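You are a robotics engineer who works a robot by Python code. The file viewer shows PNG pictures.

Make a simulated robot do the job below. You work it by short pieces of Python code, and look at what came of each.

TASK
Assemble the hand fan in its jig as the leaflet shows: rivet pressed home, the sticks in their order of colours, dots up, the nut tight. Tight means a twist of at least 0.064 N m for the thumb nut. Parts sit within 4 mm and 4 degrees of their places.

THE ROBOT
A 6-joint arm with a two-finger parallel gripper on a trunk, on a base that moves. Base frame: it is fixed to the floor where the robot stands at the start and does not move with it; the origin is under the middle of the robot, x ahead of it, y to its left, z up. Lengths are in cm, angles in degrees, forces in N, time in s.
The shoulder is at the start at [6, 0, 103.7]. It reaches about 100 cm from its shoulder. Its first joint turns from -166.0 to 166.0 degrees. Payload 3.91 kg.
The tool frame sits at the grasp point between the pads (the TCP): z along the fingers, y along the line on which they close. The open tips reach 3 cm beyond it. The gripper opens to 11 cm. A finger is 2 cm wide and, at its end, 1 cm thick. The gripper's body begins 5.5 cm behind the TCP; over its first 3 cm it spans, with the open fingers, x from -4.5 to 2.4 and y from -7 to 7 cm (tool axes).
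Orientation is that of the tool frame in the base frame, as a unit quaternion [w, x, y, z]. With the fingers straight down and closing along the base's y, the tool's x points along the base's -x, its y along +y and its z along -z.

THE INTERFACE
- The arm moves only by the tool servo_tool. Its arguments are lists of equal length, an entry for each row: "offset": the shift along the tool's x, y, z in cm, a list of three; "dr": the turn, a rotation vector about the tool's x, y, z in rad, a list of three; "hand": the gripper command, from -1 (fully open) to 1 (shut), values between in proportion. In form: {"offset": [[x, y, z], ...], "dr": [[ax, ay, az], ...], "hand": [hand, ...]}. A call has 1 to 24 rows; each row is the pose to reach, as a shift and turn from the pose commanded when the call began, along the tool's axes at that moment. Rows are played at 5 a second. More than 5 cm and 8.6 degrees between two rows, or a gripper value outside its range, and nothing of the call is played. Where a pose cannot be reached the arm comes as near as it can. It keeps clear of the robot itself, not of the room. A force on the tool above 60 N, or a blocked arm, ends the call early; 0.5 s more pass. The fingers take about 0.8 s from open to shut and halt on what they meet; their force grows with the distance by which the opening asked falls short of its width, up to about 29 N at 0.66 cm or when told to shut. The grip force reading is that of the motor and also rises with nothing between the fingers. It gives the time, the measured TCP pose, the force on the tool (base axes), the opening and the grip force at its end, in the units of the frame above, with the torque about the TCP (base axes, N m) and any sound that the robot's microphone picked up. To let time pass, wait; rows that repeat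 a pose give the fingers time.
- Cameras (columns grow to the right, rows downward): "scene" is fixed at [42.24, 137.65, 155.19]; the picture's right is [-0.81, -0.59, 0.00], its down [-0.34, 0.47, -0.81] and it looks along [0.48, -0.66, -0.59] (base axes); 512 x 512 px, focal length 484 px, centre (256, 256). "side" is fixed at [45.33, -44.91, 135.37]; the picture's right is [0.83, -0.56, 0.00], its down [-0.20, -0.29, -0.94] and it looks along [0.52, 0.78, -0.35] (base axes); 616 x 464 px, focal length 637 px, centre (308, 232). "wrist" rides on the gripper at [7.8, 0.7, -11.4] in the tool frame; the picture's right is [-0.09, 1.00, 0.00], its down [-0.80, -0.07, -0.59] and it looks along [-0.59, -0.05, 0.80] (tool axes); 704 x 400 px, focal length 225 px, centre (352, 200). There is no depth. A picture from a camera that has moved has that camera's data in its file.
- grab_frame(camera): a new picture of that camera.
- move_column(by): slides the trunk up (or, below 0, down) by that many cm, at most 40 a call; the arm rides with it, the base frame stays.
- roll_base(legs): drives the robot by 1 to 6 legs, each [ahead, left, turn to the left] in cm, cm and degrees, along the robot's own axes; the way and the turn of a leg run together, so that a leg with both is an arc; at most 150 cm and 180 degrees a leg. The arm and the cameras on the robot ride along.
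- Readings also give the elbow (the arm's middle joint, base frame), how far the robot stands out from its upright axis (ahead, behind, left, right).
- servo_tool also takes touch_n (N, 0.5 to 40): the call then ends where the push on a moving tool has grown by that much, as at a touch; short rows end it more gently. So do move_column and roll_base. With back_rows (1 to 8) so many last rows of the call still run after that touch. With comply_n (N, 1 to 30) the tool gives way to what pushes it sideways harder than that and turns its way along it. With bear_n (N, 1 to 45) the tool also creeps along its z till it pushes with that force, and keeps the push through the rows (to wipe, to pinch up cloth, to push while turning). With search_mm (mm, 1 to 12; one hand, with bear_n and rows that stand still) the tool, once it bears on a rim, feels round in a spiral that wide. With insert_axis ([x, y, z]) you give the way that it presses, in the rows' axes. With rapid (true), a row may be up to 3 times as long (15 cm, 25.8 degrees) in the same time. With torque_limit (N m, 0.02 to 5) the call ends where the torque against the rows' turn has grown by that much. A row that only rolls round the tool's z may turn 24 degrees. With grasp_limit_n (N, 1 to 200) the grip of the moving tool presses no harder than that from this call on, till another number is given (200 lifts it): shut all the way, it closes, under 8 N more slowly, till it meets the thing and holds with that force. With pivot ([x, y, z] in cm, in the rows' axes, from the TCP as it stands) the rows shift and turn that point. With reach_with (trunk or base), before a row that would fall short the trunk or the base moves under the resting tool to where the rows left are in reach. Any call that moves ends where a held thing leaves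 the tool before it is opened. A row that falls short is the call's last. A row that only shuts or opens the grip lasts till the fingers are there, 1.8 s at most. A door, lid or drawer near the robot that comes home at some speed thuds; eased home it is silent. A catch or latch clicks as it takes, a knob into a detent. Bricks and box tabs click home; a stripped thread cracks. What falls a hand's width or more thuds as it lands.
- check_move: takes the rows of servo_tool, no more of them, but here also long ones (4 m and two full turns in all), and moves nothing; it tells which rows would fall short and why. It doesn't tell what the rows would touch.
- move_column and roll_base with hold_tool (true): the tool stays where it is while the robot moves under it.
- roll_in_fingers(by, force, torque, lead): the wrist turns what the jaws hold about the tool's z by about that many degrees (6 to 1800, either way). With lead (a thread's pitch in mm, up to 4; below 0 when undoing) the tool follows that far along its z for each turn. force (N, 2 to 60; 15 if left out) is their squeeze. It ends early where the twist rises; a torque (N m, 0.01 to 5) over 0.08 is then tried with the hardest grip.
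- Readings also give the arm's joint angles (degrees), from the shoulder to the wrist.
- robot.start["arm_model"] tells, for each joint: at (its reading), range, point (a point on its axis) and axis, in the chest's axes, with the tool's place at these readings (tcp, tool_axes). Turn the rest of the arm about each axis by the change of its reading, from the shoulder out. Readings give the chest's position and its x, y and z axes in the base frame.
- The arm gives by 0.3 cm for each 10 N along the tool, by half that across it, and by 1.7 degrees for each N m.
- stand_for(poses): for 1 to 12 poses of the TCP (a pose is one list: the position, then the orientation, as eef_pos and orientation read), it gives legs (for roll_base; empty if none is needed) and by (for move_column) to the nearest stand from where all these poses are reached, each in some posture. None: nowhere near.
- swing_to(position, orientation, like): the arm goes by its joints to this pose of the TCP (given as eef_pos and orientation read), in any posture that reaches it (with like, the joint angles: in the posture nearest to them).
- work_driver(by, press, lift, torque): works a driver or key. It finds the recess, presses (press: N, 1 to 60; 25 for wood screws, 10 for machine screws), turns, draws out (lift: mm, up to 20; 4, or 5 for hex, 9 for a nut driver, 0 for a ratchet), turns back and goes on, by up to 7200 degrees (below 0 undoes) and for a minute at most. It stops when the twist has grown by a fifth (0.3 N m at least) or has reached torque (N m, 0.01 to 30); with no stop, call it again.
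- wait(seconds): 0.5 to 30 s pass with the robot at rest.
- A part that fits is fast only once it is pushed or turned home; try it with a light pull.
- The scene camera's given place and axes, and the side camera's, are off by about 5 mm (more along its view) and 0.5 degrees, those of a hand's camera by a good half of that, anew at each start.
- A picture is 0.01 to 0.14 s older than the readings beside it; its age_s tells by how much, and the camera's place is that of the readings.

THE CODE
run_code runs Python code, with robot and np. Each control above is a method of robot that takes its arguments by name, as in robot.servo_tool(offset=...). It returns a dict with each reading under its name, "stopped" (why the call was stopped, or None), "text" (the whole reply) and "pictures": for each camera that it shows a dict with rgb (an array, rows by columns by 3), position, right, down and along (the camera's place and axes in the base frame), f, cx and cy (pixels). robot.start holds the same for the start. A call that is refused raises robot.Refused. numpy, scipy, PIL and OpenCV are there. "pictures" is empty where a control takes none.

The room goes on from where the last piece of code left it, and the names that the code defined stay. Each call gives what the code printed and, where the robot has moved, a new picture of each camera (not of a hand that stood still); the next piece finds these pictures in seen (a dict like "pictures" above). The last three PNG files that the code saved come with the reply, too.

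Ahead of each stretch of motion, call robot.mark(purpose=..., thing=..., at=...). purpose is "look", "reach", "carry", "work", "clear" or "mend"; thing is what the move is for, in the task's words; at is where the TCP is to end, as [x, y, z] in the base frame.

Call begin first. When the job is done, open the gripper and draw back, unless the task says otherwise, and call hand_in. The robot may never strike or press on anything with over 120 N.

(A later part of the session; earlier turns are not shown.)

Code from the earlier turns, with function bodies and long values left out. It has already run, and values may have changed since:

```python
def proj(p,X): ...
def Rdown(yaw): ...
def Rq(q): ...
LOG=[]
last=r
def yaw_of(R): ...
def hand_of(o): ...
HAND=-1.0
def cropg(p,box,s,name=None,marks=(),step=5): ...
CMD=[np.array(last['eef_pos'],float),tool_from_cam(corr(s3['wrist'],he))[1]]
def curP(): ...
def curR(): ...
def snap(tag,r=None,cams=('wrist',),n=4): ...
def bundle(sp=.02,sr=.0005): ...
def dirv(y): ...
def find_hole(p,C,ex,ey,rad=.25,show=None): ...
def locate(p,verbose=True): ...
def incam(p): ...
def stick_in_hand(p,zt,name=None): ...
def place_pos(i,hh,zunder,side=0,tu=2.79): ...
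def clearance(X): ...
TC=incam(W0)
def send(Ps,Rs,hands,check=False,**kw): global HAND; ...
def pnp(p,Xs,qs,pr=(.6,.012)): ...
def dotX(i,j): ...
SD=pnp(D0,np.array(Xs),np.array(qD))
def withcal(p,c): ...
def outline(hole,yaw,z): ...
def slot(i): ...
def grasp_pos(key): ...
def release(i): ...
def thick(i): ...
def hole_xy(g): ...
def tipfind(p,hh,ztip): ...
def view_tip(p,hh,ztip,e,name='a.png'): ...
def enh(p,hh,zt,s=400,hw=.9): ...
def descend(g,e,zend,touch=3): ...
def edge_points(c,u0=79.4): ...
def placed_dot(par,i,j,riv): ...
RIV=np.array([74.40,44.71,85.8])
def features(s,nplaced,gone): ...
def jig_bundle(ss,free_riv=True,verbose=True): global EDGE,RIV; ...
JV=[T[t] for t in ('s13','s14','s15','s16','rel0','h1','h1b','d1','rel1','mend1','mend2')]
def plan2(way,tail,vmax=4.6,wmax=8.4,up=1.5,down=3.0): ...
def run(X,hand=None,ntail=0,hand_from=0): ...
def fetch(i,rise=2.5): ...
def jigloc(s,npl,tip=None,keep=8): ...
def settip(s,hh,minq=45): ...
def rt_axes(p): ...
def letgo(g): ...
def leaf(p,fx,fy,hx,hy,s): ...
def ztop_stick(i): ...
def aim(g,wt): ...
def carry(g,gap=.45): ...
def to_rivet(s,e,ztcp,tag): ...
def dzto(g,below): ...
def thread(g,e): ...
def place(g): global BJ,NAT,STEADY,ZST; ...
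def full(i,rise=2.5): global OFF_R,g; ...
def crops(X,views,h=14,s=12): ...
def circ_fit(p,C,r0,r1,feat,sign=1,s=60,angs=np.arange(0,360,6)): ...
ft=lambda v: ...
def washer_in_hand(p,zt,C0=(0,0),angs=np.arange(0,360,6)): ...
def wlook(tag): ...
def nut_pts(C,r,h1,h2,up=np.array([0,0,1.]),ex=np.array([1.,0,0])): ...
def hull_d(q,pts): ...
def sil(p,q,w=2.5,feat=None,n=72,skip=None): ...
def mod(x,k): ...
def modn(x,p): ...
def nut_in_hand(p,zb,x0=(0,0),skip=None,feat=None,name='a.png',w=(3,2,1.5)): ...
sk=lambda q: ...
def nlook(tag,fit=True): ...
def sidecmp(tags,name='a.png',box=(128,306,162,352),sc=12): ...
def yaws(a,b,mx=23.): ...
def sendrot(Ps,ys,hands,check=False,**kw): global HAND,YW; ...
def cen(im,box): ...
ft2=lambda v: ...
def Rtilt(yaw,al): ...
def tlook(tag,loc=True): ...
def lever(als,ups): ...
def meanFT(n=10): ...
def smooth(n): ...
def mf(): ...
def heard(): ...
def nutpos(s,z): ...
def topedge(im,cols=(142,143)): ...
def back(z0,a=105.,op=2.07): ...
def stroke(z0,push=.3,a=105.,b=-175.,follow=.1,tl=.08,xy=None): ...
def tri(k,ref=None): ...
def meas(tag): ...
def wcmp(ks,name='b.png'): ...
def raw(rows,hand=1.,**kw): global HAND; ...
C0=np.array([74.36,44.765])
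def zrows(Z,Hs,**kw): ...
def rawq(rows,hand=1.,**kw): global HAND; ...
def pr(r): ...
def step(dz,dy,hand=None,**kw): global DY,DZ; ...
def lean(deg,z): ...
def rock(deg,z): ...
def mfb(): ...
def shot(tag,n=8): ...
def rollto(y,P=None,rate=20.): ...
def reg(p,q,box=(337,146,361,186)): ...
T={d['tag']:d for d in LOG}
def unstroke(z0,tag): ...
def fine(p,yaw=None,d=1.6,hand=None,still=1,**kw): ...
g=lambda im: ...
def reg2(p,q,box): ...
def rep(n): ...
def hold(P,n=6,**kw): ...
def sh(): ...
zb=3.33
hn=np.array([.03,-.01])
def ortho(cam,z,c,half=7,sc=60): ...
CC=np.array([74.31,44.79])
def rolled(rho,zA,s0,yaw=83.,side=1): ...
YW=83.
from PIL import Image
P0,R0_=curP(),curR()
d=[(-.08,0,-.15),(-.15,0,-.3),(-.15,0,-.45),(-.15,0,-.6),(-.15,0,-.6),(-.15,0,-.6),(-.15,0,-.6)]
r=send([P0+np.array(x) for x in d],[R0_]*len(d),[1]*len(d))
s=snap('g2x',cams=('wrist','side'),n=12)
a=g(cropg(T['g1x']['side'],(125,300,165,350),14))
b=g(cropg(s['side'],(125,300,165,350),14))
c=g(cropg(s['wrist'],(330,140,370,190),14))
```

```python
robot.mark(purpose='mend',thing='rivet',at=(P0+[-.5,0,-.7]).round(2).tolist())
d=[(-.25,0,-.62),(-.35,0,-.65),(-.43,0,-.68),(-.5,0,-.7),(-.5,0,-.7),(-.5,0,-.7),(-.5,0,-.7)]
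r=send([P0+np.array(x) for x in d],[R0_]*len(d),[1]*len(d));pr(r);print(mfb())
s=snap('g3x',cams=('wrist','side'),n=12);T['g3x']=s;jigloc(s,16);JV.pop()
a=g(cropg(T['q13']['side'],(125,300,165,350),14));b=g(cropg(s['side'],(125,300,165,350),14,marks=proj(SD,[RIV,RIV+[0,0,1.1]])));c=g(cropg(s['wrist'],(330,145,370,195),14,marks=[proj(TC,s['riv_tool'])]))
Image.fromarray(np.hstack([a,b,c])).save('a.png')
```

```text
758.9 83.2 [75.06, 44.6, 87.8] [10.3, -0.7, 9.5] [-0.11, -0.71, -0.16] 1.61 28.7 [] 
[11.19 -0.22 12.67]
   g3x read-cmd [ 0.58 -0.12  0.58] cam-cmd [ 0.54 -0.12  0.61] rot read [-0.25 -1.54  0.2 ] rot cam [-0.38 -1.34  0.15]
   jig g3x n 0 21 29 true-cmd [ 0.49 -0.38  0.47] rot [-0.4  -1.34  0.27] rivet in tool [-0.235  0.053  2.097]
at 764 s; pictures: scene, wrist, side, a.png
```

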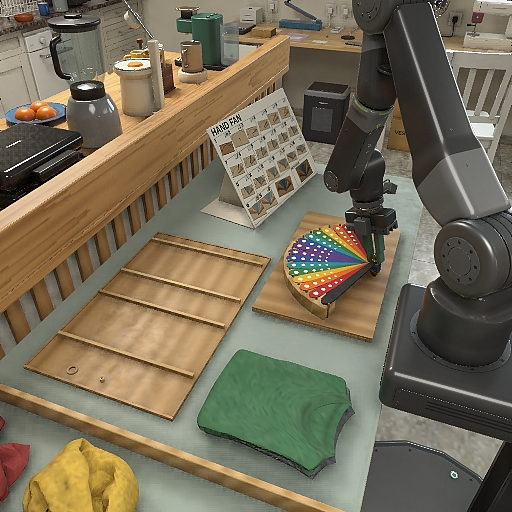

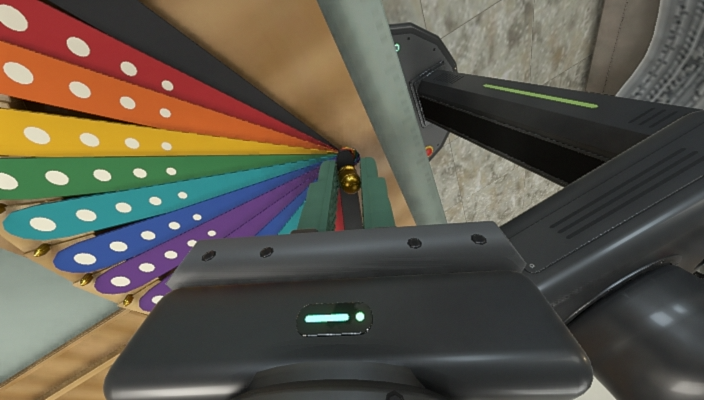

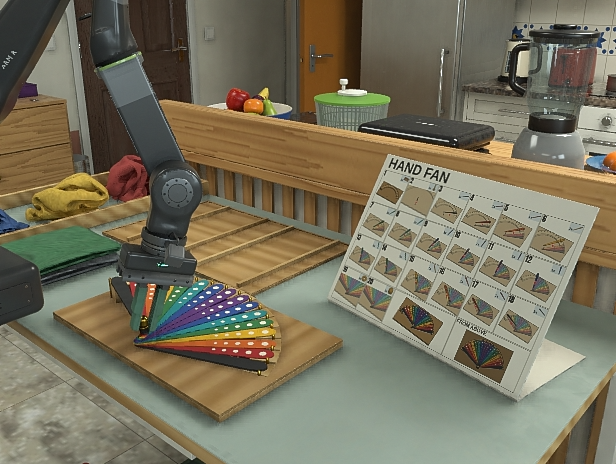

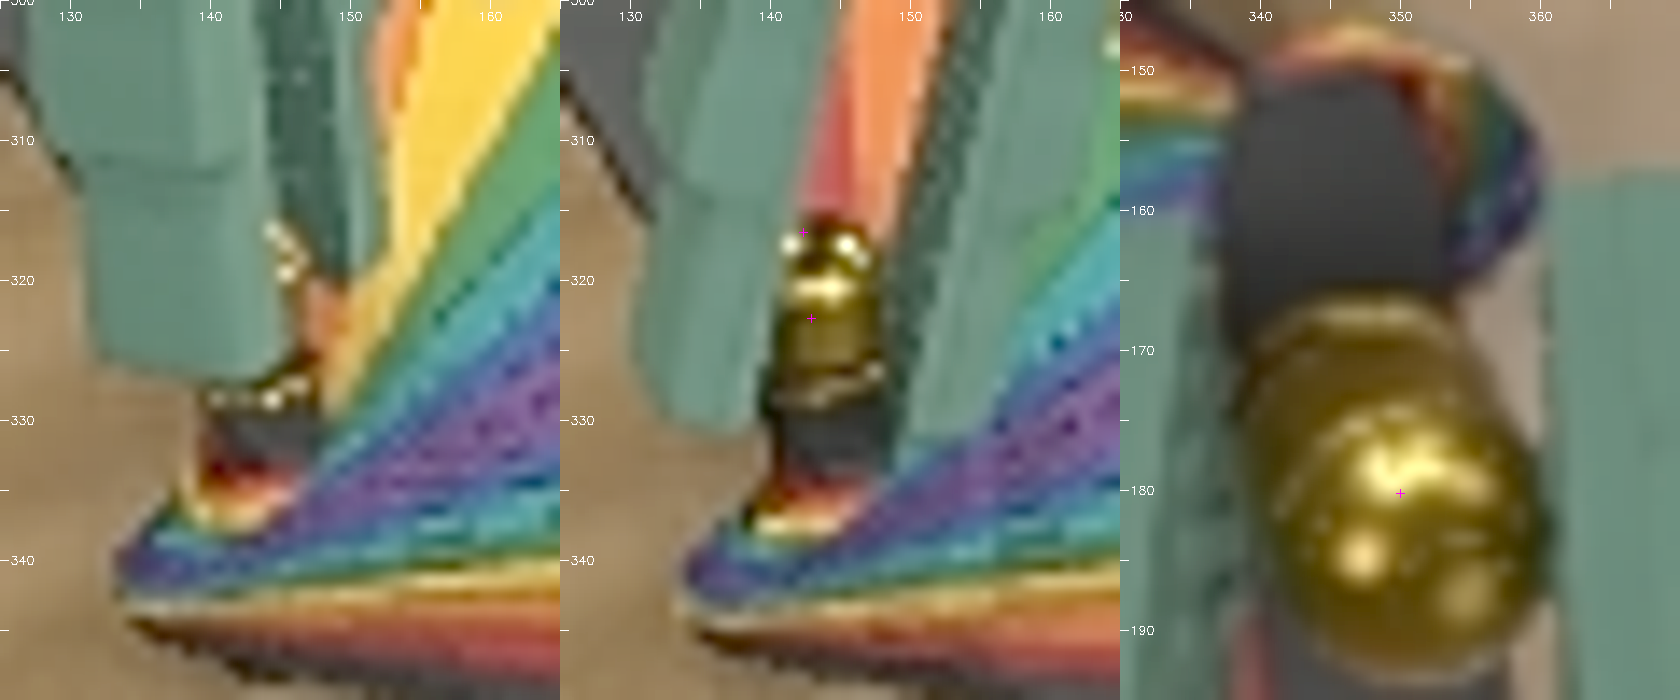

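```python
robot.mark(purpose='mend',thing='rivet',at=(P0+[-.5,.33,-.85]).round(2).tolist())
d=[(-.5,.1,-.74),(-.5,.18,-.78),(-.5,.26,-.82),(-.5,.33,-.85),(-.5,.33,-.85),(-.5,.33,-.85),(-.5,.33,-.85)]
r=send([P0+np.array(x) for x in d],[R0_]*len(d),[1]*len(d));pr(r);print(mfb())
s=snap('g4x',cams=('wrist','side'),n=12);T['g4x']=s;jigloc(s,16);JV.pop()
b=g(cropg(s['side'],(125,300,165,350),14,marks=proj(SD,[RIV,RIV+[0,0,1.1]])));c=g(cropg(s['wrist'],(330,145,370,195),14,marks=[proj(TC,s['riv_tool'])]))
Image.fromarray(np.hstack([b,c])).save('a.png')
```

```text
765.4 83.3 [74.95, 44.73, 87.86] [11.6, -5.3, 16.8] [-0.19, -0.7, -0.24] 1.63 29.1 [] 
[10.35 -6.52 15.62]
   g4x read-cmd [ 0.47 -0.32  0.79] cam-cmd [ 0.55 -0.44  0.76] rot read [-0.64 -1.44  0.27] rot cam [-0.71 -1.59  0.05]
   jig g4x n 0 21 30 true-cmd [ 0.47 -0.56  0.61] rot [-0.72 -1.5   0.3 ] rivet in tool [-0.1    0.026  2.075]
at 770 s; pictures: scene, wrist, side, a.png
```

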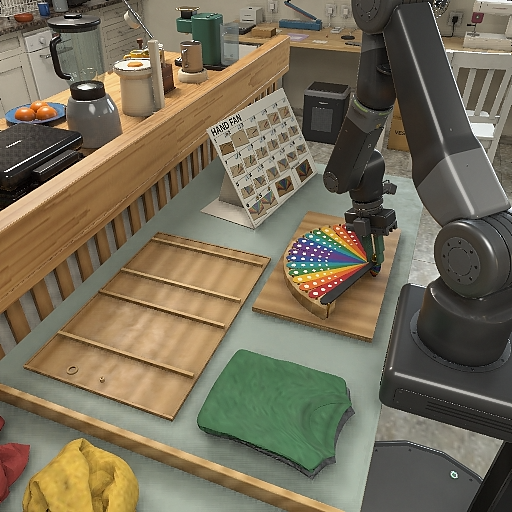

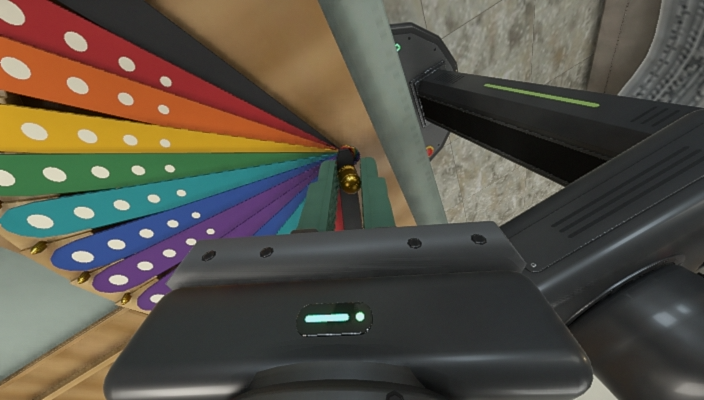

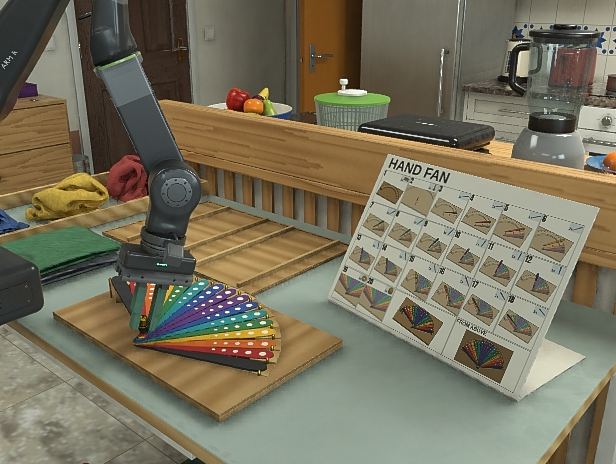

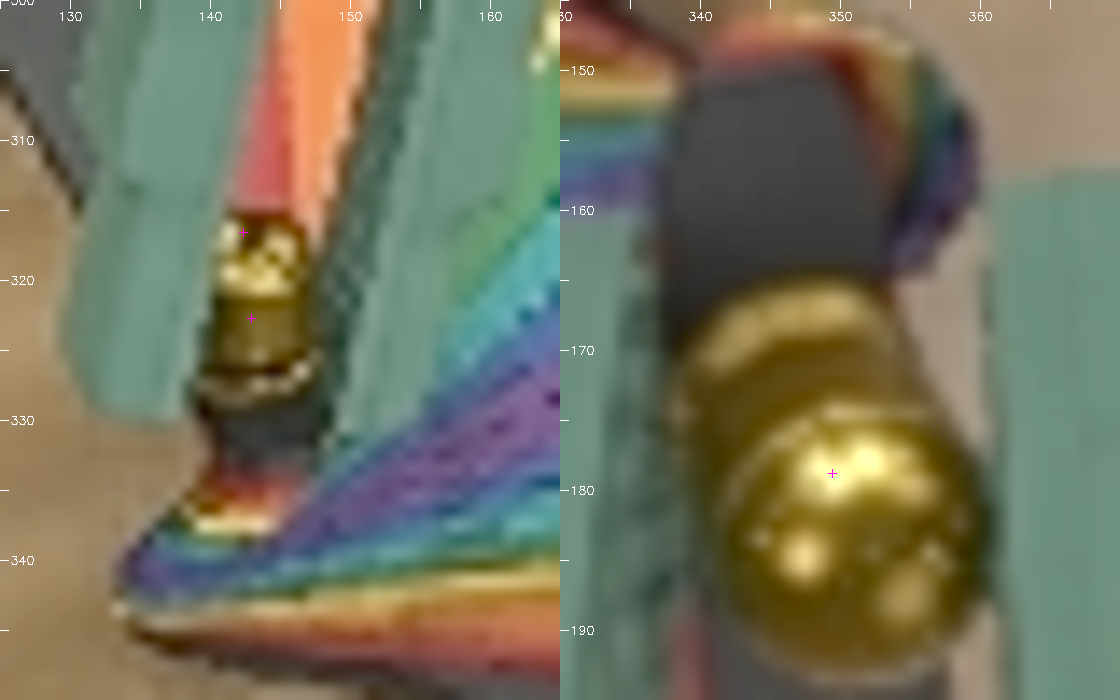

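```python
CC=np.array([74.31,44.80]);C0=CC.copy()
robot.mark(purpose='mend',thing='thumb nut',at=[74.31,44.8,88.8])
h=hand_of(2.35)
Ps=[P0+[-.25,.15,-.4],P0+[-.1,.05,0],P0+[-.05,0,.05]];Rs=[R0_]*3;Hs=[1,1,h]
for rho,zA in [(16,84.75),(12,85.0),(8,85.2),(4,85.42)]:
    zt=zA+.81*np.sin(np.radians(rho));p,R=rolled(rho,zA,(86.0-zt)*np.tan(np.radians(rho))-.02);Ps.append(p);Rs.append(R);Hs.append(h)
Ps.append(np.r_[C0,88.8]);Rs.append(Rdown(83.));Hs.append(h)
print(np.round(Ps,2))
r=send(Ps,Rs,Hs);pr(r);YW=83.
if not r['stopped'] and np.linalg.norm(r['force'])<3.5:
    ys=yaws(83.,-200.);r=sendrot([np.r_[C0,88.8]]*(len(ys)),list(ys),[h]*len(ys));pr(r)
s=snap('g5x',cams=('wrist','side'),n=12);T['g5x']=s
b=g(cropg(s['side'],(125,300,165,350),14,marks=proj(SD,[RIV,RIV+[0,0,1.1]])));c=g(cropg(s['wrist'],(330,145,370,195),14))
Image.fromarray(np.hstack([b,c])).save('a.png')
```

```text
[[74.73 44.87 87.52]
 [74.88 44.77 87.92]
 [74.93 44.72 87.97]
 [74.91 44.73 88.12]
 [74.81 44.74 88.37]
 [74.67 44.76 88.55]
 [74.51 44.77 88.74]
 [74.31 44.8  88.8 ]]
772.4 83.4 [74.12, 44.69, 88.94] [0.7, 0.0, 0.6] [-0.04, 0.02, 0.01] 2.36 0.1 [] 
775.5 160.4 [74.14, 44.68, 88.95] [0.2, 0.1, -0.1] [0.0, -0.01, -0.02] 2.36 0.1 [] 
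   g5x read-cmd [-0.17 -0.12  0.15] cam-cmd [-0.09 -0.03  0.1 ] rot read [ 0.21 -0.15  0.42] rot cam [ 0.24 -0.24  0.1 ]
at 775 s; pictures: scene, wrist, side, a.png
```

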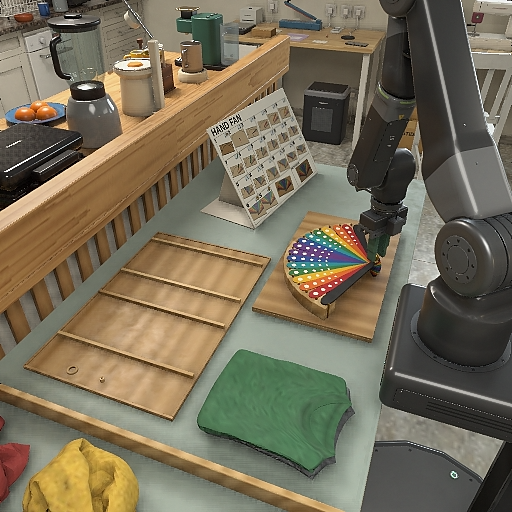

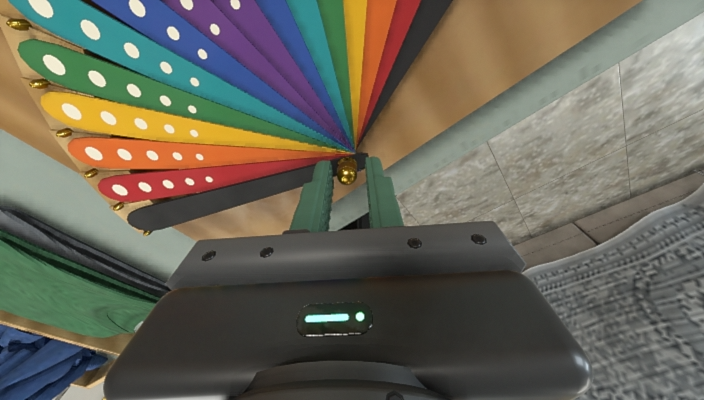

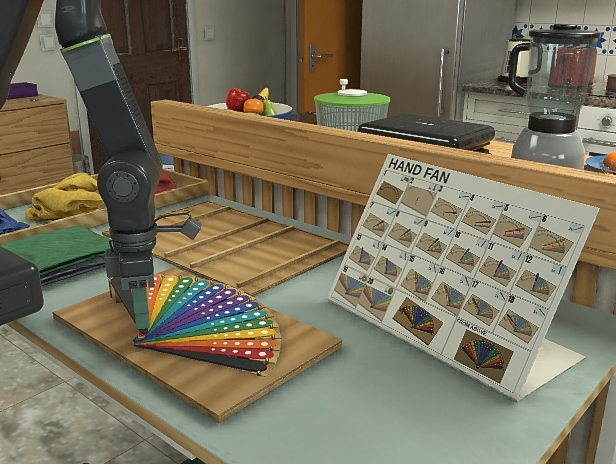

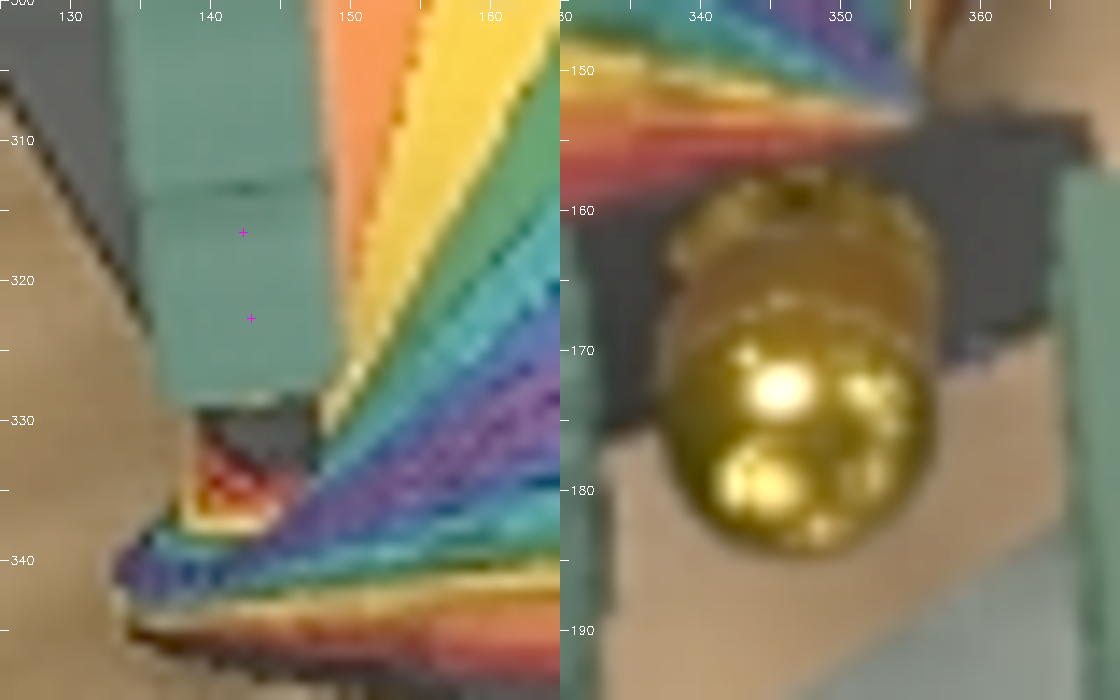

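```python
jigloc(s,16);JV.pop()
print(s['true'][0], s['true'][0]-RIV)
try: print(nutpos(s,s['riv_tool'][2]+.3))
except Exception as e: print(e)
for k in ['q8','q9','q10','q11','q12','q13']:
    d=T[k];print(k,d['r']['time_s'],d['r']['eef_pos'],round(yaw_of(Rq(d['r']['orientation'])),1),d['cmd'][0].round(2),d['r']['opening'],d.get('riv_tool',np.zeros(3)).round(3), (d['true'][0]-d['cmd'][0]).round(2) if 'true' in d else '')
print(hn,zb)
```

```text
jig g5x n 0 18 22 true-cmd [-0.02 -0.26  0.02] rot [-0.21 -0.37  1.52] rivet in tool [-0.027 -0.108  3.108]
[74.294 44.542 88.815] [-0.029 -0.1    3.109]
(array([-0.047, -0.141]), np.float64(1.1666533521815836), 29)
q8 660.9 [74.26, 44.68, 89.59] 70.2 [74.36 44.76 89.4 ] 1.48 [-0.058  0.137  3.711] [ 0.08 -0.23  0.02]
q9 661.8 [74.24, 44.77, 89.27] 70.2 [74.27 44.87 89.15] 1.48 [ 0.071 -0.049  3.371] [ 0.04 -0.16 -0.07]
q10 663.3 [74.28, 44.63, 88.98] 70.2 [74.32 44.82 88.83] 1.48 [0.025 0.036 3.079] [ 0.06 -0.18 -0.04]
q11 682.2 [74.22, 44.83, 89.5] 130.4 [74.29 44.83 89.29] 1.4 [0. 0. 0.] 
q12 683.8 [74.1, 44.72, 89.09] 130.4 [74.29 44.83 89.01] 2.1 [0. 0. 0.] 
q13 706.6 [74.12, 44.74, 89.07] 130.2 [74.29 44.83 88.97] 1.37 [-0.013 -0.021  3.145] [ 0.01 -0.21 -0.12]
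[ 0.03 -0.01] 3.33
at 775 s; pictures: none, as the robot has not moved
```

```python
robot.mark(purpose='mend',thing='thumb nut',at=[74.33,44.82,88.5])
C0=np.array([74.33,44.82])
Ps=[np.r_[C0,88.78],np.r_[C0,88.6]];Y=[-200.,-200.]
ys=yaws(-200.,-110.);Ps+=[np.r_[C0,88.48]]*len(ys);Y+=list(ys)
r=sendrot(Ps,Y,[1]*len(Ps),grasp_limit_n=200);pr(r)
for b in (-20.,70.):
    if heard() or r['stopped']: break
    ys=yaws(YW,b);r=sendrot([np.r_[C0,88.48]]*len(ys),list(ys),[1]*len(ys));pr(r)
```

```text
777.7 -110.0 [74.19, 44.7, 88.87] [0.3, -0.9, 6.0] [-0.05, -0.05, -0.04] 1.32 29.4 [] 
779.1 -20.0 [74.21, 44.72, 88.85] [0.6, -0.1, 7.1] [0.03, -0.04, -0.02] 1.32 29.5 [] 
780.6 70.5 [74.38, 44.73, 88.82] [-0.7, 0.9, 4.5] [0.07, 0.01, -0.02] 1.32 29.5 []
at 781 s; pictures: scene, wrist, side
```

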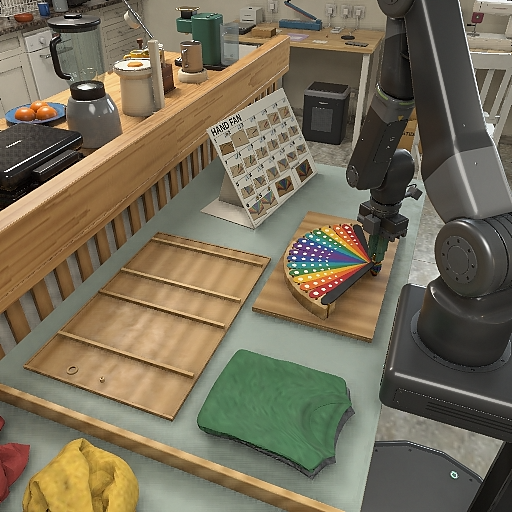

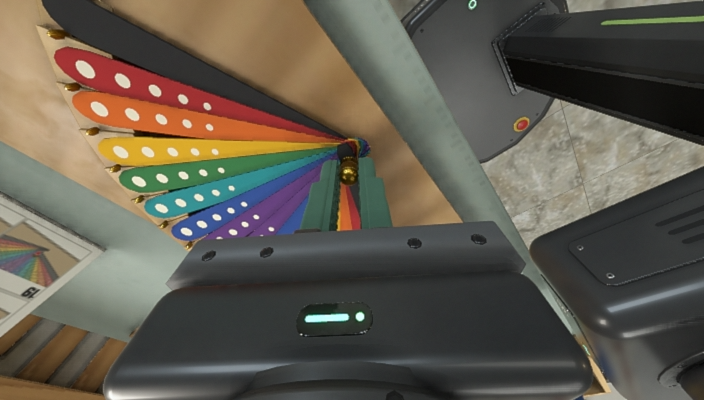

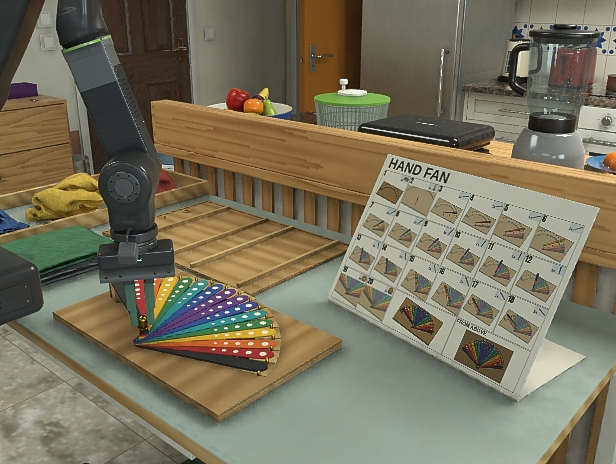

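```python
s=snap('g6x',cams=('wrist','side'),n=8);T['g6x']=s;jigloc(s,16);JV.pop();print(topedge(s['side']['rgb']))
ys=yaws(YW,132.);r=sendrot([np.r_[C0,88.4]]*len(ys),list(ys),[1]*len(ys));pr(r)
s=snap('g7x',cams=('wrist','side'),n=8);T['g7x']=s;jigloc(s,16);JV.pop()
b=g(cropg(T['g6x']['side'],(125,300,165,350),14,marks=proj(SD,[RIV,RIV+[0,0,1.1]])));c=g(cropg(s['wrist'],(330,145,370,195),14,marks=[proj(TC,s['riv_tool'])]))
Image.fromarray(np.hstack([b,c])).save('a.png')
```

```text
g6x read-cmd [ 0.05 -0.09  0.34] cam-cmd [-0.01 -0.07  0.21] rot read [0.09 0.07 0.46] rot cam [0.03 0.12 0.19]
   jig g6x n 0 22 34 true-cmd [ 0.01 -0.2   0.29] rot [ 0.11  0.37 -0.08] rivet in tool [-0.013  0.004  3.066]
[315.29 314.98]
781.7 132.0 [74.34, 44.74, 88.8] [0.3, -0.4, 8.0] [-0.03, -0.03, -0.03] 1.32 29.1 [] 
   g7x read-cmd [ 0.01 -0.08  0.4 ] cam-cmd [ 0.02 -0.04  0.26] rot read [ 0.12 -0.3  -0.01] rot cam [-0.02 -0.25 -0.08]
   jig g7x n 0 14 39 true-cmd [ 0.04 -0.15  0.34] rot [-0.52 -0.19 -0.75] rivet in tool [-0.038  0.043  3.03 ]
at 782 s; pictures: scene, wrist, side, a.png
```

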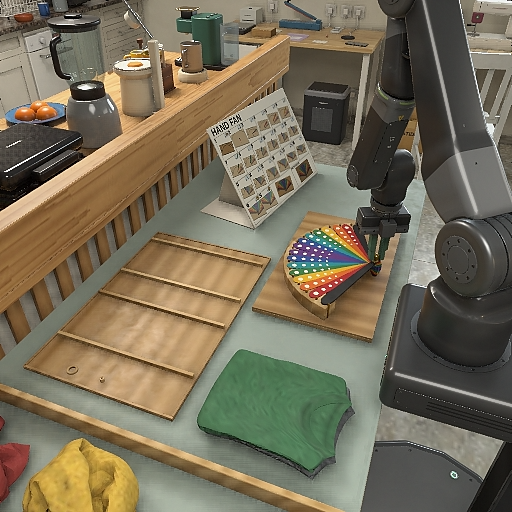

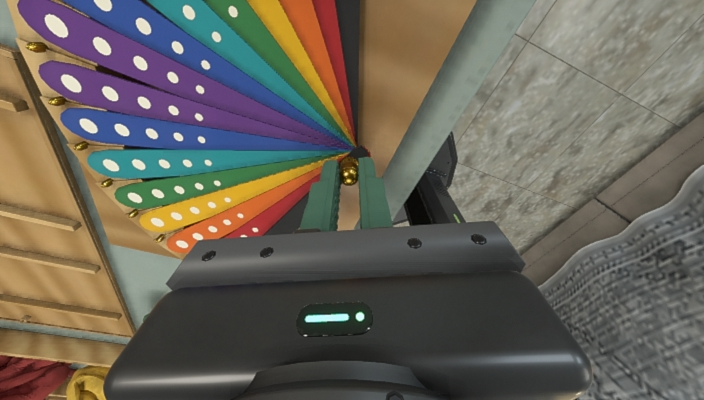

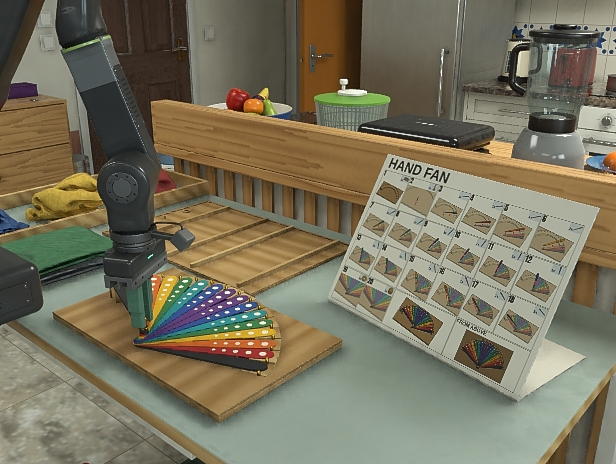

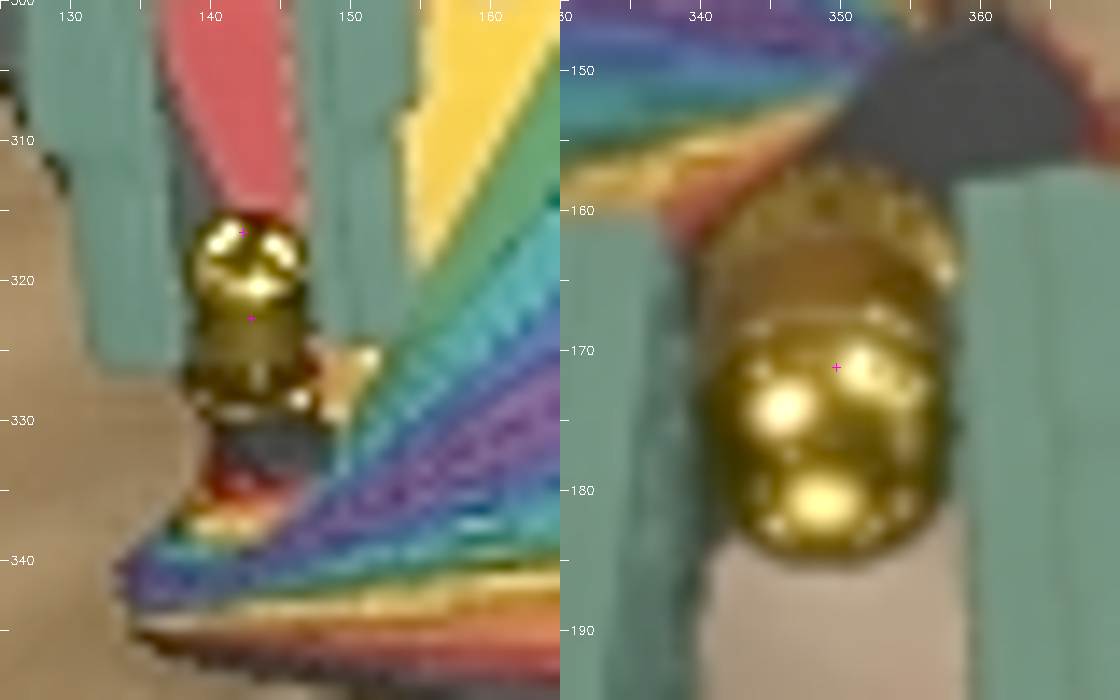

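```python
on=False
for d in LOG:
    if d['tag']=='wrel': on=True
    if not on: continue
    r=d['r'];hd=[l for l in r['text'].split('\n') if 'heard' in l]
    te=topedge(d['side']['rgb']).mean().round(2) if 'side' in d else ''
    print(d['tag'],r['time_s'],'yaw %.0f'%yaw_of(Rq(r['orientation'])),'z',r['eef_pos'][2],'cz %.2f'%d['cmd'][0][2],'F',r['force'],'op',r['opening'],'gf',r['grip_force'],d.get('riv_tool',np.zeros(3)).round(2),te,hd)
```

```text
op 1.39 gf 29.2 [0. 0. 0.] 315.23 []
nr6 310.6 yaw 95 z 89.18 cz 89.04 F [0.2, 0.2, -0.7] op 1.39 gf 28.7 [0. 0. 0.] 313.44 []
c0 313.2 yaw 60 z 88.41 cz 88.37 F [0.0, 0.4, 0.5] op 2.19 gf 0.0 [ 0.49 -0.07  2.76] 315.1 []
c1 315.0 yaw 60 z 88.35 cz 88.26 F [0.7, 0.6, -0.1] op 1.41 gf 28.9 [ 0.57 -0.    2.75] 314.73 []
c2 316.1 yaw 60 z 88.27 cz 88.11 F [1.2, 0.9, 2.1] op 1.41 gf 28.8 [ 0.43 -0.01  2.69] 315.23 []
c3 317.4 yaw 60 z 88.14 cz 87.87 F [-0.7, 1.2, 3.8] op 1.41 gf 29.1 [0.32 0.04 2.82] 314.5 []
c4 318.1 yaw 60 z 88.44 cz 88.27 F [0.9, 0.3, 0.2] op 1.41 gf 28.9 [ 0.16 -0.07  3.07] 313.93 []
c5 319.2 yaw 60 z 88.82 cz 88.51 F [-0.4, 0.3, -0.2] op 1.41 gf 29.3 [0.19 0.04 3.2 ] 312.96 []
sd0 322.0 yaw 105 z 84.89 cz 84.61 F [0.5, -0.3, 3.9] op 1.41 gf 28.6 [-9.15 -1.15 -1.07] 316.99 []
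sd1 323.1 yaw 105 z 84.87 cz 84.75 F [-1.2, 0.2, 0.0] op 2.37 gf 0.1 [-9.1  -1.07 -1.12] 316.98 []
m5 325.4 yaw 105 z 88.47 cz 88.48 F [0.3, 0.2, 0.5] op 1.61 gf 0.1 [0.01 0.   2.61] 316.59 []
m6 326.6 yaw 105 z 88.52 cz 88.48 F [-1.6, 0.1, 0.0] op 0.31 gf 28.9 [0. 0. 0.] 316.84 ['heard: snap']
m7 328.7 yaw 105 z 88.56 cz 88.48 F [0.4, 0.1, -0.2] op 2.37 gf 0.1 [-0.02  0.04  2.65] 316.79 []
sd2 331.5 yaw 105 z 84.78 cz 84.67 F [0.2, 0.2, 0.1] op 2.79 gf 0.1 [-9.15 -1.09 -1.15] 316.98 []
sd3 333.1 yaw 105 z 84.79 cz 84.67 F [0.2, -0.1, -0.4] op 1.44 gf 8.4 [0. 0. 0.] 316.98 []
nk0 335.8 yaw 105 z 89.72 cz 89.49 F [0.5, 1.3, -0.3] op 1.44 gf 8.0 [ 0.08 -0.07  3.74] 314.62 []
nk1 336.7 yaw 105 z 89.34 cz 89.19 F [0.7, -0.1, 0.5] op 1.44 gf 8.0 [-0.05  0.01  3.42] 313.3 []
nk2 337.7 yaw 105 z 89.21 cz 89.03 F [0.2, 0.3, 0.0] op 1.44 gf 8.2 [0.04 0.08 3.28] 313.76 []
nk3 338.3 yaw 105 z 89.19 cz 88.98 F [0.3, 0.3, -0.4] op 1.44 gf 8.2 [0.07 0.07 3.22] 314.07 ['heard: pop']
nk4 339.2 yaw 105 z 89.4 cz 89.28 F [-0.3, -0.9, -0.6] op 1.4 gf 26.1 [0. 0. 0.] 314.74 []
nk5 340.9 yaw 105 z 89.15 cz 88.68 F [0.0, -0.5, 11.5] op 1.4 gf 26.3 [0.05 1.07 3.23] 316.97 ['heard: snap']
nk6 344.0 yaw 105 z 88.77 cz 88.63 F [0.3, -1.2, 0.4] op 1.4 gf 25.8 [-0.05  2.12  2.91] 316.95 []
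nk7 347.0 yaw 105 z 88.78 cz 88.63 F [-0.8, 0.1, 0.0] op 1.4 gf 26.1 [-0.08  1.81  2.93] 316.91 ['heard: pop']
nk8 348.9 yaw 105 z 89.14 cz 88.68 F [0.5, 0.4, 12.2] op 1.4 gf 26.1 [0. 0. 0.] 316.96 ['heard: snap']
nk9 350.6 yaw 105 z 89.43 cz 89.26 F [-0.7, -0.5, 0.6] op 1.44 gf 8.7 [-0.01  0.05  3.47] 313.62 []
nk10 351.3 yaw 105 z 89.26 cz 89.13 F [-0.7, -0.3, -0.6] op 1.44 gf 8.8 [-0.04 -0.04  3.42] 313.54 []
nk11 351.9 yaw 105 z 89.24 cz 89.07 F [-0.4, 0.1, -1.1] op 1.44 gf 9.2 [ 0.04 -0.    3.34] 313.82 []
nk12 352.9 yaw 105 z 89.23 cz 89.07 F [0.7, 0.1, 1.0] op 1.85 gf 0.0 [0.05 0.04 3.3 ] 315.1 []
t0 353.9 yaw 105 z 88.98 cz 88.83 F [0.0, -0.4, 0.4] op 1.85 gf 0.0 [ 0.02 -0.03  3.04] 315.13 []
t1 356.0 yaw 105 z 89.0 cz 88.83 F [0.3, 0.1, 2.0] op 1.47 gf 3.1 [0. 0. 0.] 315.02 ['heard: pop']
t2 359.7 yaw -175 z 88.87 cz 88.55 F [-0.7, -0.7, 8.8] op 1.42 gf 29.0 [-0.03  0.07  2.92] 316.73 []
e1 362.1 yaw 173 z 88.12 cz 87.79 F [-0.3, 0.0, 1.6] op 2.09 gf 0.1 [0. 0. 0.] 316.86 []
e2 363.4 yaw 173 z 88.04 cz 87.19 F [-0.6, -1.3, 19.9] op 2.06 gf 0.0 [0. 0. 0.] 316.85 []
t3 367.0 yaw 105 z 88.96 cz 88.76 F [-0.1, 0.1, -0.6] op 2.07 gf 0.0 [0.09 0.04 2.98] 315.32 []
u0 367.0 yaw 105 z 88.96 cz 88.76 F [-0.1, 0.1, -0.6] op 2.07 gf 0.0 [0.09 0.04 2.97] 315.31 []
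u1 371.4 yaw -175 z 88.73 cz 88.42 F [0.5, -0.1, 4.9] op 1.35 gf 29.1 [0. 0. 0.] 316.44 []
u2 375.6 yaw 105 z 88.61 cz 88.58 F [0.4, -0.1, 0.2] op 2.06 gf 0.0 [ 0.01 -0.04  2.76] 315.93 []
u3 379.9 yaw -175 z 88.7 cz 88.30 F [1.0, 0.5, 10.5] op 1.35 gf 28.7 [0. 0. 0.] 316.52 []
u4 383.9 yaw 105 z 88.83 cz 88.58 F [1.1, 0.1, -0.1] op 2.04 gf 0.0 [-0.04  0.02  2.9 ] 315.97 []
v0 392.8 yaw 105 z 88.69 cz 88.52 F [0.4, 0.6, -0.5] op 2.06 gf 0.1 [-0.05  0.09  2.74] 316.12 []
v1 401.5 yaw 105 z 88.61 cz 88.46 F [0.9, -0.7, 0.4] op 2.06 gf 0.0 [0.01 0.   2.7 ] 316.5 []
w0 411.4 yaw 105 z 88.55 cz 88.50 F [0.5, 0.0, -0.1] op 2.07 gf 0.0 [ 0.02 -0.06  2.64] 316.52 []
w1 421.2 yaw 105 z 88.53 cz 88.44 F [-0.3, -0.1, -0.4] op 2.12 gf 0.1 [0.01 0.03 2.67] 316.65 []
w2 432.0 yaw 105 z 88.53 cz 88.38 F [0.0, -0.3, -0.1] op 2.03 gf 0.0 [-0.04  0.03  2.69] 316.7 []
x0 444.3 yaw 7 z 89.7 cz 89.30 F [0.0, -0.5, 12.3] op 0.8 gf 1.7 [0. 0. 0.] 316.96 []
y0 501.6 yaw 173 z 88.12 cz 88.10 F [0.7, 0.3, -1.1] op 1.37 gf 29.6 [0. 0. 0.] 316.86 []
y1 503.5 yaw 173 z 88.05 cz 87.32 F [-0.9, -7.5, 28.0] op 1.38 gf 29.3 [0. 0. 0.] 316.63 []
un0 545.4 yaw 105 z 88.67 cz 88.68 F [0.2, 0.0, 0.8] op 2.06 gf 0.0 [-0.01  0.06  2.86] 316.06 []
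un1 554.0 yaw 105 z 88.57 cz 88.74 F [0.5, -0.3, 0.3] op 2.03 gf 0.1 [0.06 0.12 2.76] 316.0 []
un2 562.7 yaw 105 z 88.66 cz 88.80 F [0.0, -0.1, 0.0] op 2.06 gf 0.1 [0.05 0.14 2.8 ] 315.28 []
un3 571.8 yaw 105 z 89.32 cz 89.16 F [0.5, 0.5, 0.1] op 1.42 gf 29.1 [0.   0.04 3.43] 313.48 ['heard: snap']
q0 605.4 yaw 105 z 88.82 cz 88.68 F [-0.3, -0.4, 1.0] op 1.42 gf 28.9 [0.68 0.04 2.97] 315.72 []
q1 606.5 yaw 105 z 90.33 cz 90.08 F [0.3, 0.4, 0.1] op 1.42 gf 29.2 [ 1.23 -0.02  4.44] 316.35 []
q2 610.2 yaw 105 z 84.66 cz 84.15 F [1.0, -2.0, 8.7] op 1.34 gf 28.8 [0. 0. 0.] 316.98 []
q3 625.4 yaw 105 z 84.85 cz 84.55 F [0.2, -0.2, 0.0] op 2.38 gf 0.1 [0. 0. 0.] 316.98 []
q4 629.0 yaw 16 z 88.75 cz 88.48 F [-0.1, 0.3, -0.3] op 1.68 gf 0.1 [ 0.13 -0.01  2.61] 316.85 []
q5 630.4 yaw 15 z 88.69 cz 88.48 F [1.8, 0.9, -0.9] op 0.34 gf 28.5 [0. 0. 0.] 316.77 ['heard: snap']
q6 656.5 yaw 70 z 84.68 cz 84.65 F [-0.4, 0.3, -0.1] op 2.51 gf 0.1 [-8.16  4.44 -1.22] 316.78 []
q7 658.0 yaw 70 z 84.89 cz 84.71 F [-0.2, -0.2, 2.3] op 1.48 gf 5.3 [0. 0. 0.]  []
q8 660.9 yaw 70 z 89.59 cz 89.40 F [0.5, -0.5, -0.2] op 1.48 gf 5.2 [-0.05  0.13  3.71] 313.83 []
q9 661.8 yaw 70 z 89.27 cz 89.15 F [-0.2, 0.3, 0.0] op 1.48 gf 2.6 [ 0.08 -0.05  3.37] 314.18 []
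q10 663.3 yaw 70 z 88.98 cz 88.83 F [-0.2, -0.6, 0.7] op 1.48 gf 2.8 [0.03 0.03 3.08] 315.25 ['heard: pop']
q11 682.2 yaw 130 z 89.5 cz 89.29 F [0.5, 0.4, -1.0] op 1.4 gf 29.0 [0. 0. 0.] 316.71 []
q12 683.8 yaw 130 z 89.09 cz 89.01 F [0.7, 0.0, 0.2] op 2.1 gf 0.1 [0. 0. 0.] 316.46 []
q13 706.6 yaw 130 z 89.07 cz 88.97 F [0.0, -0.5, -0.6] op 1.37 gf 29.2 [-0.01 -0.02  3.14] 316.78 []
g0 711.3 yaw 36 z 84.89 cz 84.75 F [-1.4, -0.4, 0.5] op 0.01 gf 19.5 [0. 0. 0.] 315.74 []
g1 721.4 yaw 36 z 84.68 cz 84.31 F [-8.1, -6.4, 1.3] op 0.01 gf 20.2 [0. 0. 0.] 315.03 []
g1 721.4 yaw 36 z 84.68 cz 84.31 F [-8.1, -6.4, 1.3] op 0.01 gf 20.2 [0. 0. 0.] 315.04 []
g2 722.5 yaw 36 z 85.22 cz 85.01 F [-0.7, -0.4, 0.2] op 0.01 gf 19.8 [0. 0. 0.] 316.38 []
g3 725.9 yaw 125 z 89.13 cz 88.85 F [-0.6, -0.3, -1.0] op 2.63 gf 0.0 [-0.01 -0.16  3.12] 315.7 []
g4 728.5 yaw 125 z 89.09 cz 88.85 F [-0.1, -0.6, 0.6] op 2.29 gf 0.1 [-0.06 -0.09  3.2 ] 316.3 []
g5 731.0 yaw 83 z 88.02 cz 87.94 F [-0.3, 0.2, -0.9] op 2.29 gf 0.0 [0. 0. 0.] 315.06 []
g6 732.8 yaw 83 z 88.01 cz 87.94 F [1.9, -0.4, 1.3] op 1.51 gf 10.1 [0. 0. 0.] 315.12 []
g7 733.9 yaw 83 z 88.02 cz 87.94 F [3.3, -1.7, 1.6] op 1.43 gf 29.1 [0. 0. 0.] 315.15 []
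g8 736.4 yaw 83 z 88.19 cz 87.92 F [0.3, 1.1, -0.3] op 2.4 gf 0.0 [0. 0. 0.] 315.11 []
g9 742.2 yaw 83 z 88.27 cz 87.92 F [4.1, -1.0, 1.2] op 1.71 gf 11.5 [0. 0. 0.] 314.97 []
g10 749.9 yaw 83 z 88.26 cz 87.92 F [5.9, -0.7, 3.1] op 1.58 gf 29.0 [0. 0. 0.] 315.52 []
g1x 749.9 yaw 83 z 88.26 cz 87.92 F [5.9, -0.7, 3.1] op 1.58 gf 29.0 [0. 0. 0.] 315.52 []
g2x 751.8 yaw 83 z 88.0 cz 87.32 F [9.3, -0.4, 12.2] op 1.59 gf 29.1 [0. 0. 0.] 316.8 []
g3x 758.9 yaw 83 z 87.8 cz 87.22 F [10.3, -0.7, 9.5] op 1.61 gf 28.7 [-0.23  0.05  2.1 ] 315.39 []
g4x 765.4 yaw 83 z 87.86 cz 87.07 F [11.6, -5.3, 16.8] op 1.63 gf 29.1 [-0.1   0.03  2.08] 314.88 []
g5x 775.5 yaw 160 z 88.95 cz 88.80 F [0.2, 0.1, -0.1] op 2.36 gf 0.1 [-0.03 -0.11  3.11] 316.47 []
g6x 780.6 yaw 70 z 88.82 cz 88.48 F [-0.7, 0.9, 4.5] op 1.32 gf 29.5 [-0.01  0.    3.07] 315.14 []
g7x 781.7 yaw 132 z 88.8 cz 88.40 F [0.3, -0.4, 8.0] op 1.32 gf 29.1 [-0.04  0.04  3.03] 316.92 []
at 782 s; pictures: none, as the robot has not moved
```

```python
robot.mark(purpose='mend',thing='thumb nut',at=[74.33,44.82,88.95])
r=sendrot([np.r_[C0,z] for z in (88.65,88.85,88.95,88.95)],[132.]*4,[1]*4);pr(r)
s=snap('g8x',cams=('wrist','side'),n=12);T['g8x']=s;jigloc(s,16);JV.pop()
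o=[g(cropg(T[k]['side'],(125,305,160,350),11)) for k in ('g7x','g8x')]+[g(cropg(T[k]['wrist'],(335,142,370,187),11)) for k in ('g7x','g8x')]
Image.fromarray(np.hstack(o)).save('a.png')
```

```text
782.6 132.1 [74.11, 44.65, 89.18] [0.2, 0.0, -0.4] [-0.01, 0.03, 0.02] 1.32 28.9 [] 
   g8x read-cmd [-0.22 -0.17  0.23] cam-cmd [ 0.07 -0.01 -0.03] rot read [ 0.16 -0.2   0.1 ] rot cam [-0.02 -0.11 -0.07]
   jig g8x n 0 14 41 true-cmd [-0.01 -0.21 -0.05] rot [-0.26 -0.46  0.05] rivet in tool [-0.045 -0.013  3.189]
at 783 s; pictures: scene, wrist, side, a.png
```

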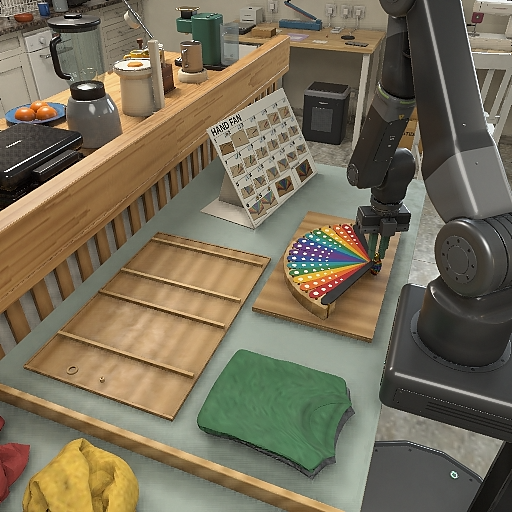

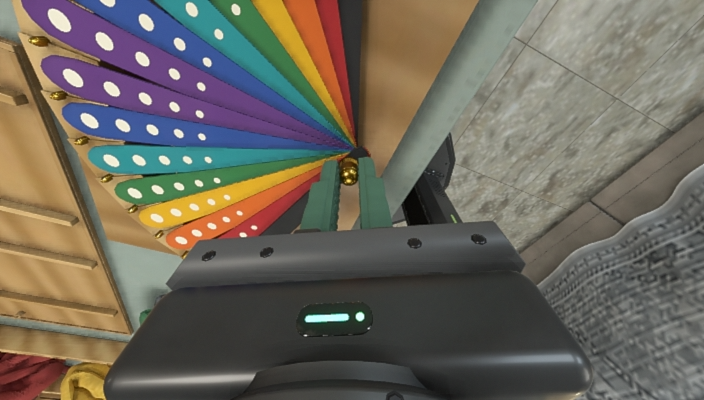

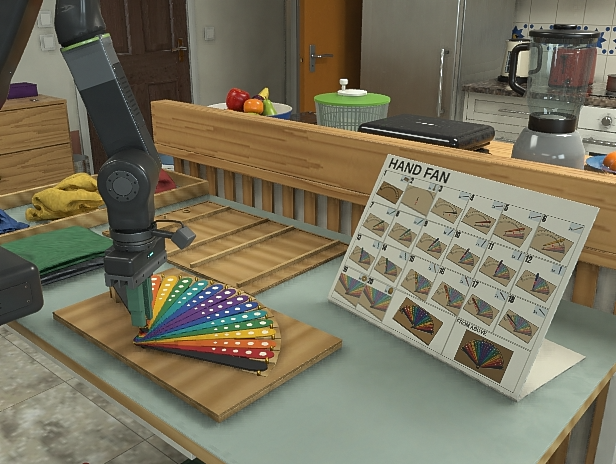

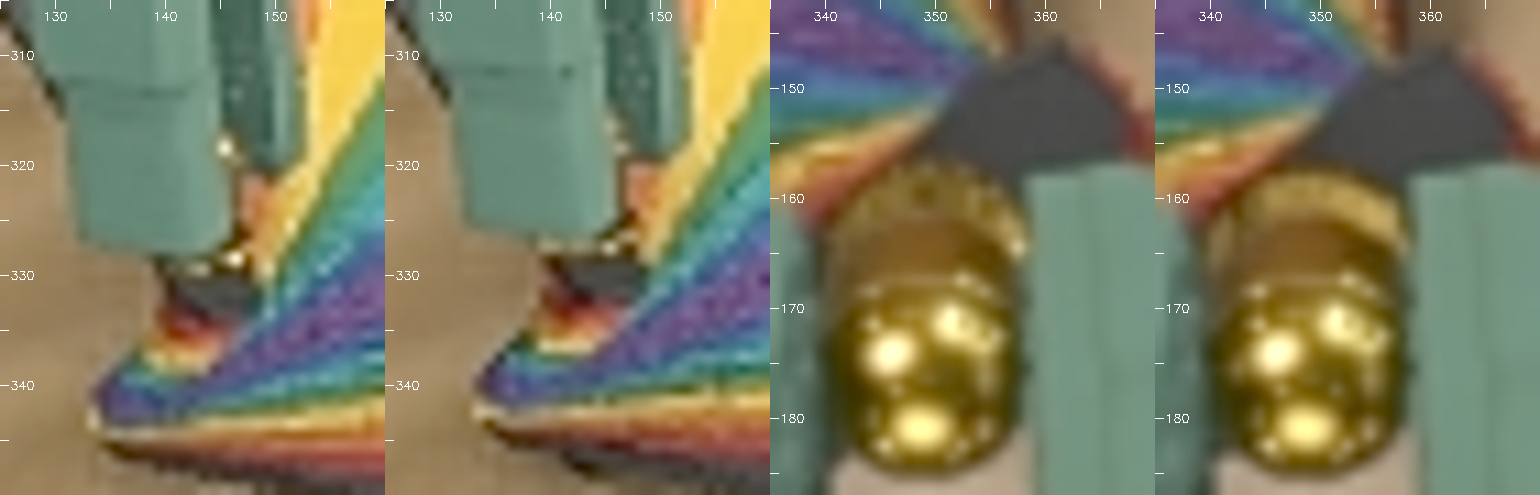

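```python
robot.mark(purpose='mend',thing='thumb nut',at=[74.33,44.82,88.3])
h=hand_of(2.07)
ys=yaws(132.,-200.)
r=sendrot([np.r_[C0,88.7]]*2+[np.r_[C0,88.85]]*len(ys),[132.,132.]+list(ys),[1,h]+[h]*len(ys));pr(r)
Ps=[np.r_[C0,88.85],np.r_[C0,88.55],np.r_[C0,88.3]];Y=[-200.]*3
ys=yaws(-200.,-110.);Ps+=[np.r_[C0,88.22]]*len(ys);Y+=list(ys)
r=sendrot(Ps,Y,[1]*len(Ps));pr(r)
for b in (-20.,70.):
    if heard() or r['stopped']: break
    ys=yaws(YW,b);r=sendrot([np.r_[C0,88.22]]*len(ys),list(ys),[1]*len(ys));pr(r)
s=snap('g9x',cams=('wrist','side'),n=12);T['g9x']=s;jigloc(s,16);JV.pop();print(topedge(s['side']['rgb']))
o=[g(cropg(T[k]['side'],(125,305,160,350),11)) for k in ('g6x','g9x')]+[g(cropg(T[k]['wrist'],(335,142,370,187),11)) for k in ('g6x','g9x')]
Image.fromarray(np.hstack(o)).save('a.png')
```

```text
786.8 160.1 [74.36, 44.63, 88.99] [-0.8, -0.2, 0.2] [0.01, 0.0, -0.02] 2.05 0.0 [] 
789.3 -109.8 [74.35, 44.83, 88.6] [-0.5, -0.2, 7.9] [0.05, -0.02, -0.05] 1.35 29.2 [] 
790.6 -20.0 [74.35, 44.83, 88.59] [-0.9, 0.5, 6.4] [-0.01, -0.01, 0.0] 1.35 29.1 [] 
792.1 70.3 [74.34, 44.84, 88.59] [-0.8, -0.7, 7.5] [0.03, 0.07, -0.06] 1.34 29.0 [] 
   g9x read-cmd [0.01 0.02 0.37] cam-cmd [ 0.22 -0.09  0.29] rot read [ 0.13 -0.19  0.3 ] rot cam [ 0.08 -0.15  0.25]
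   jig g9x n 0 22 34 true-cmd [-0.03 -0.18  0.4 ] rot [ 0.07  0.03 -0.1 ] rivet in tool [-0.003 -0.023  2.914]
[315.33 315.24]
at 792 s; pictures: scene, wrist, side, a.png
```

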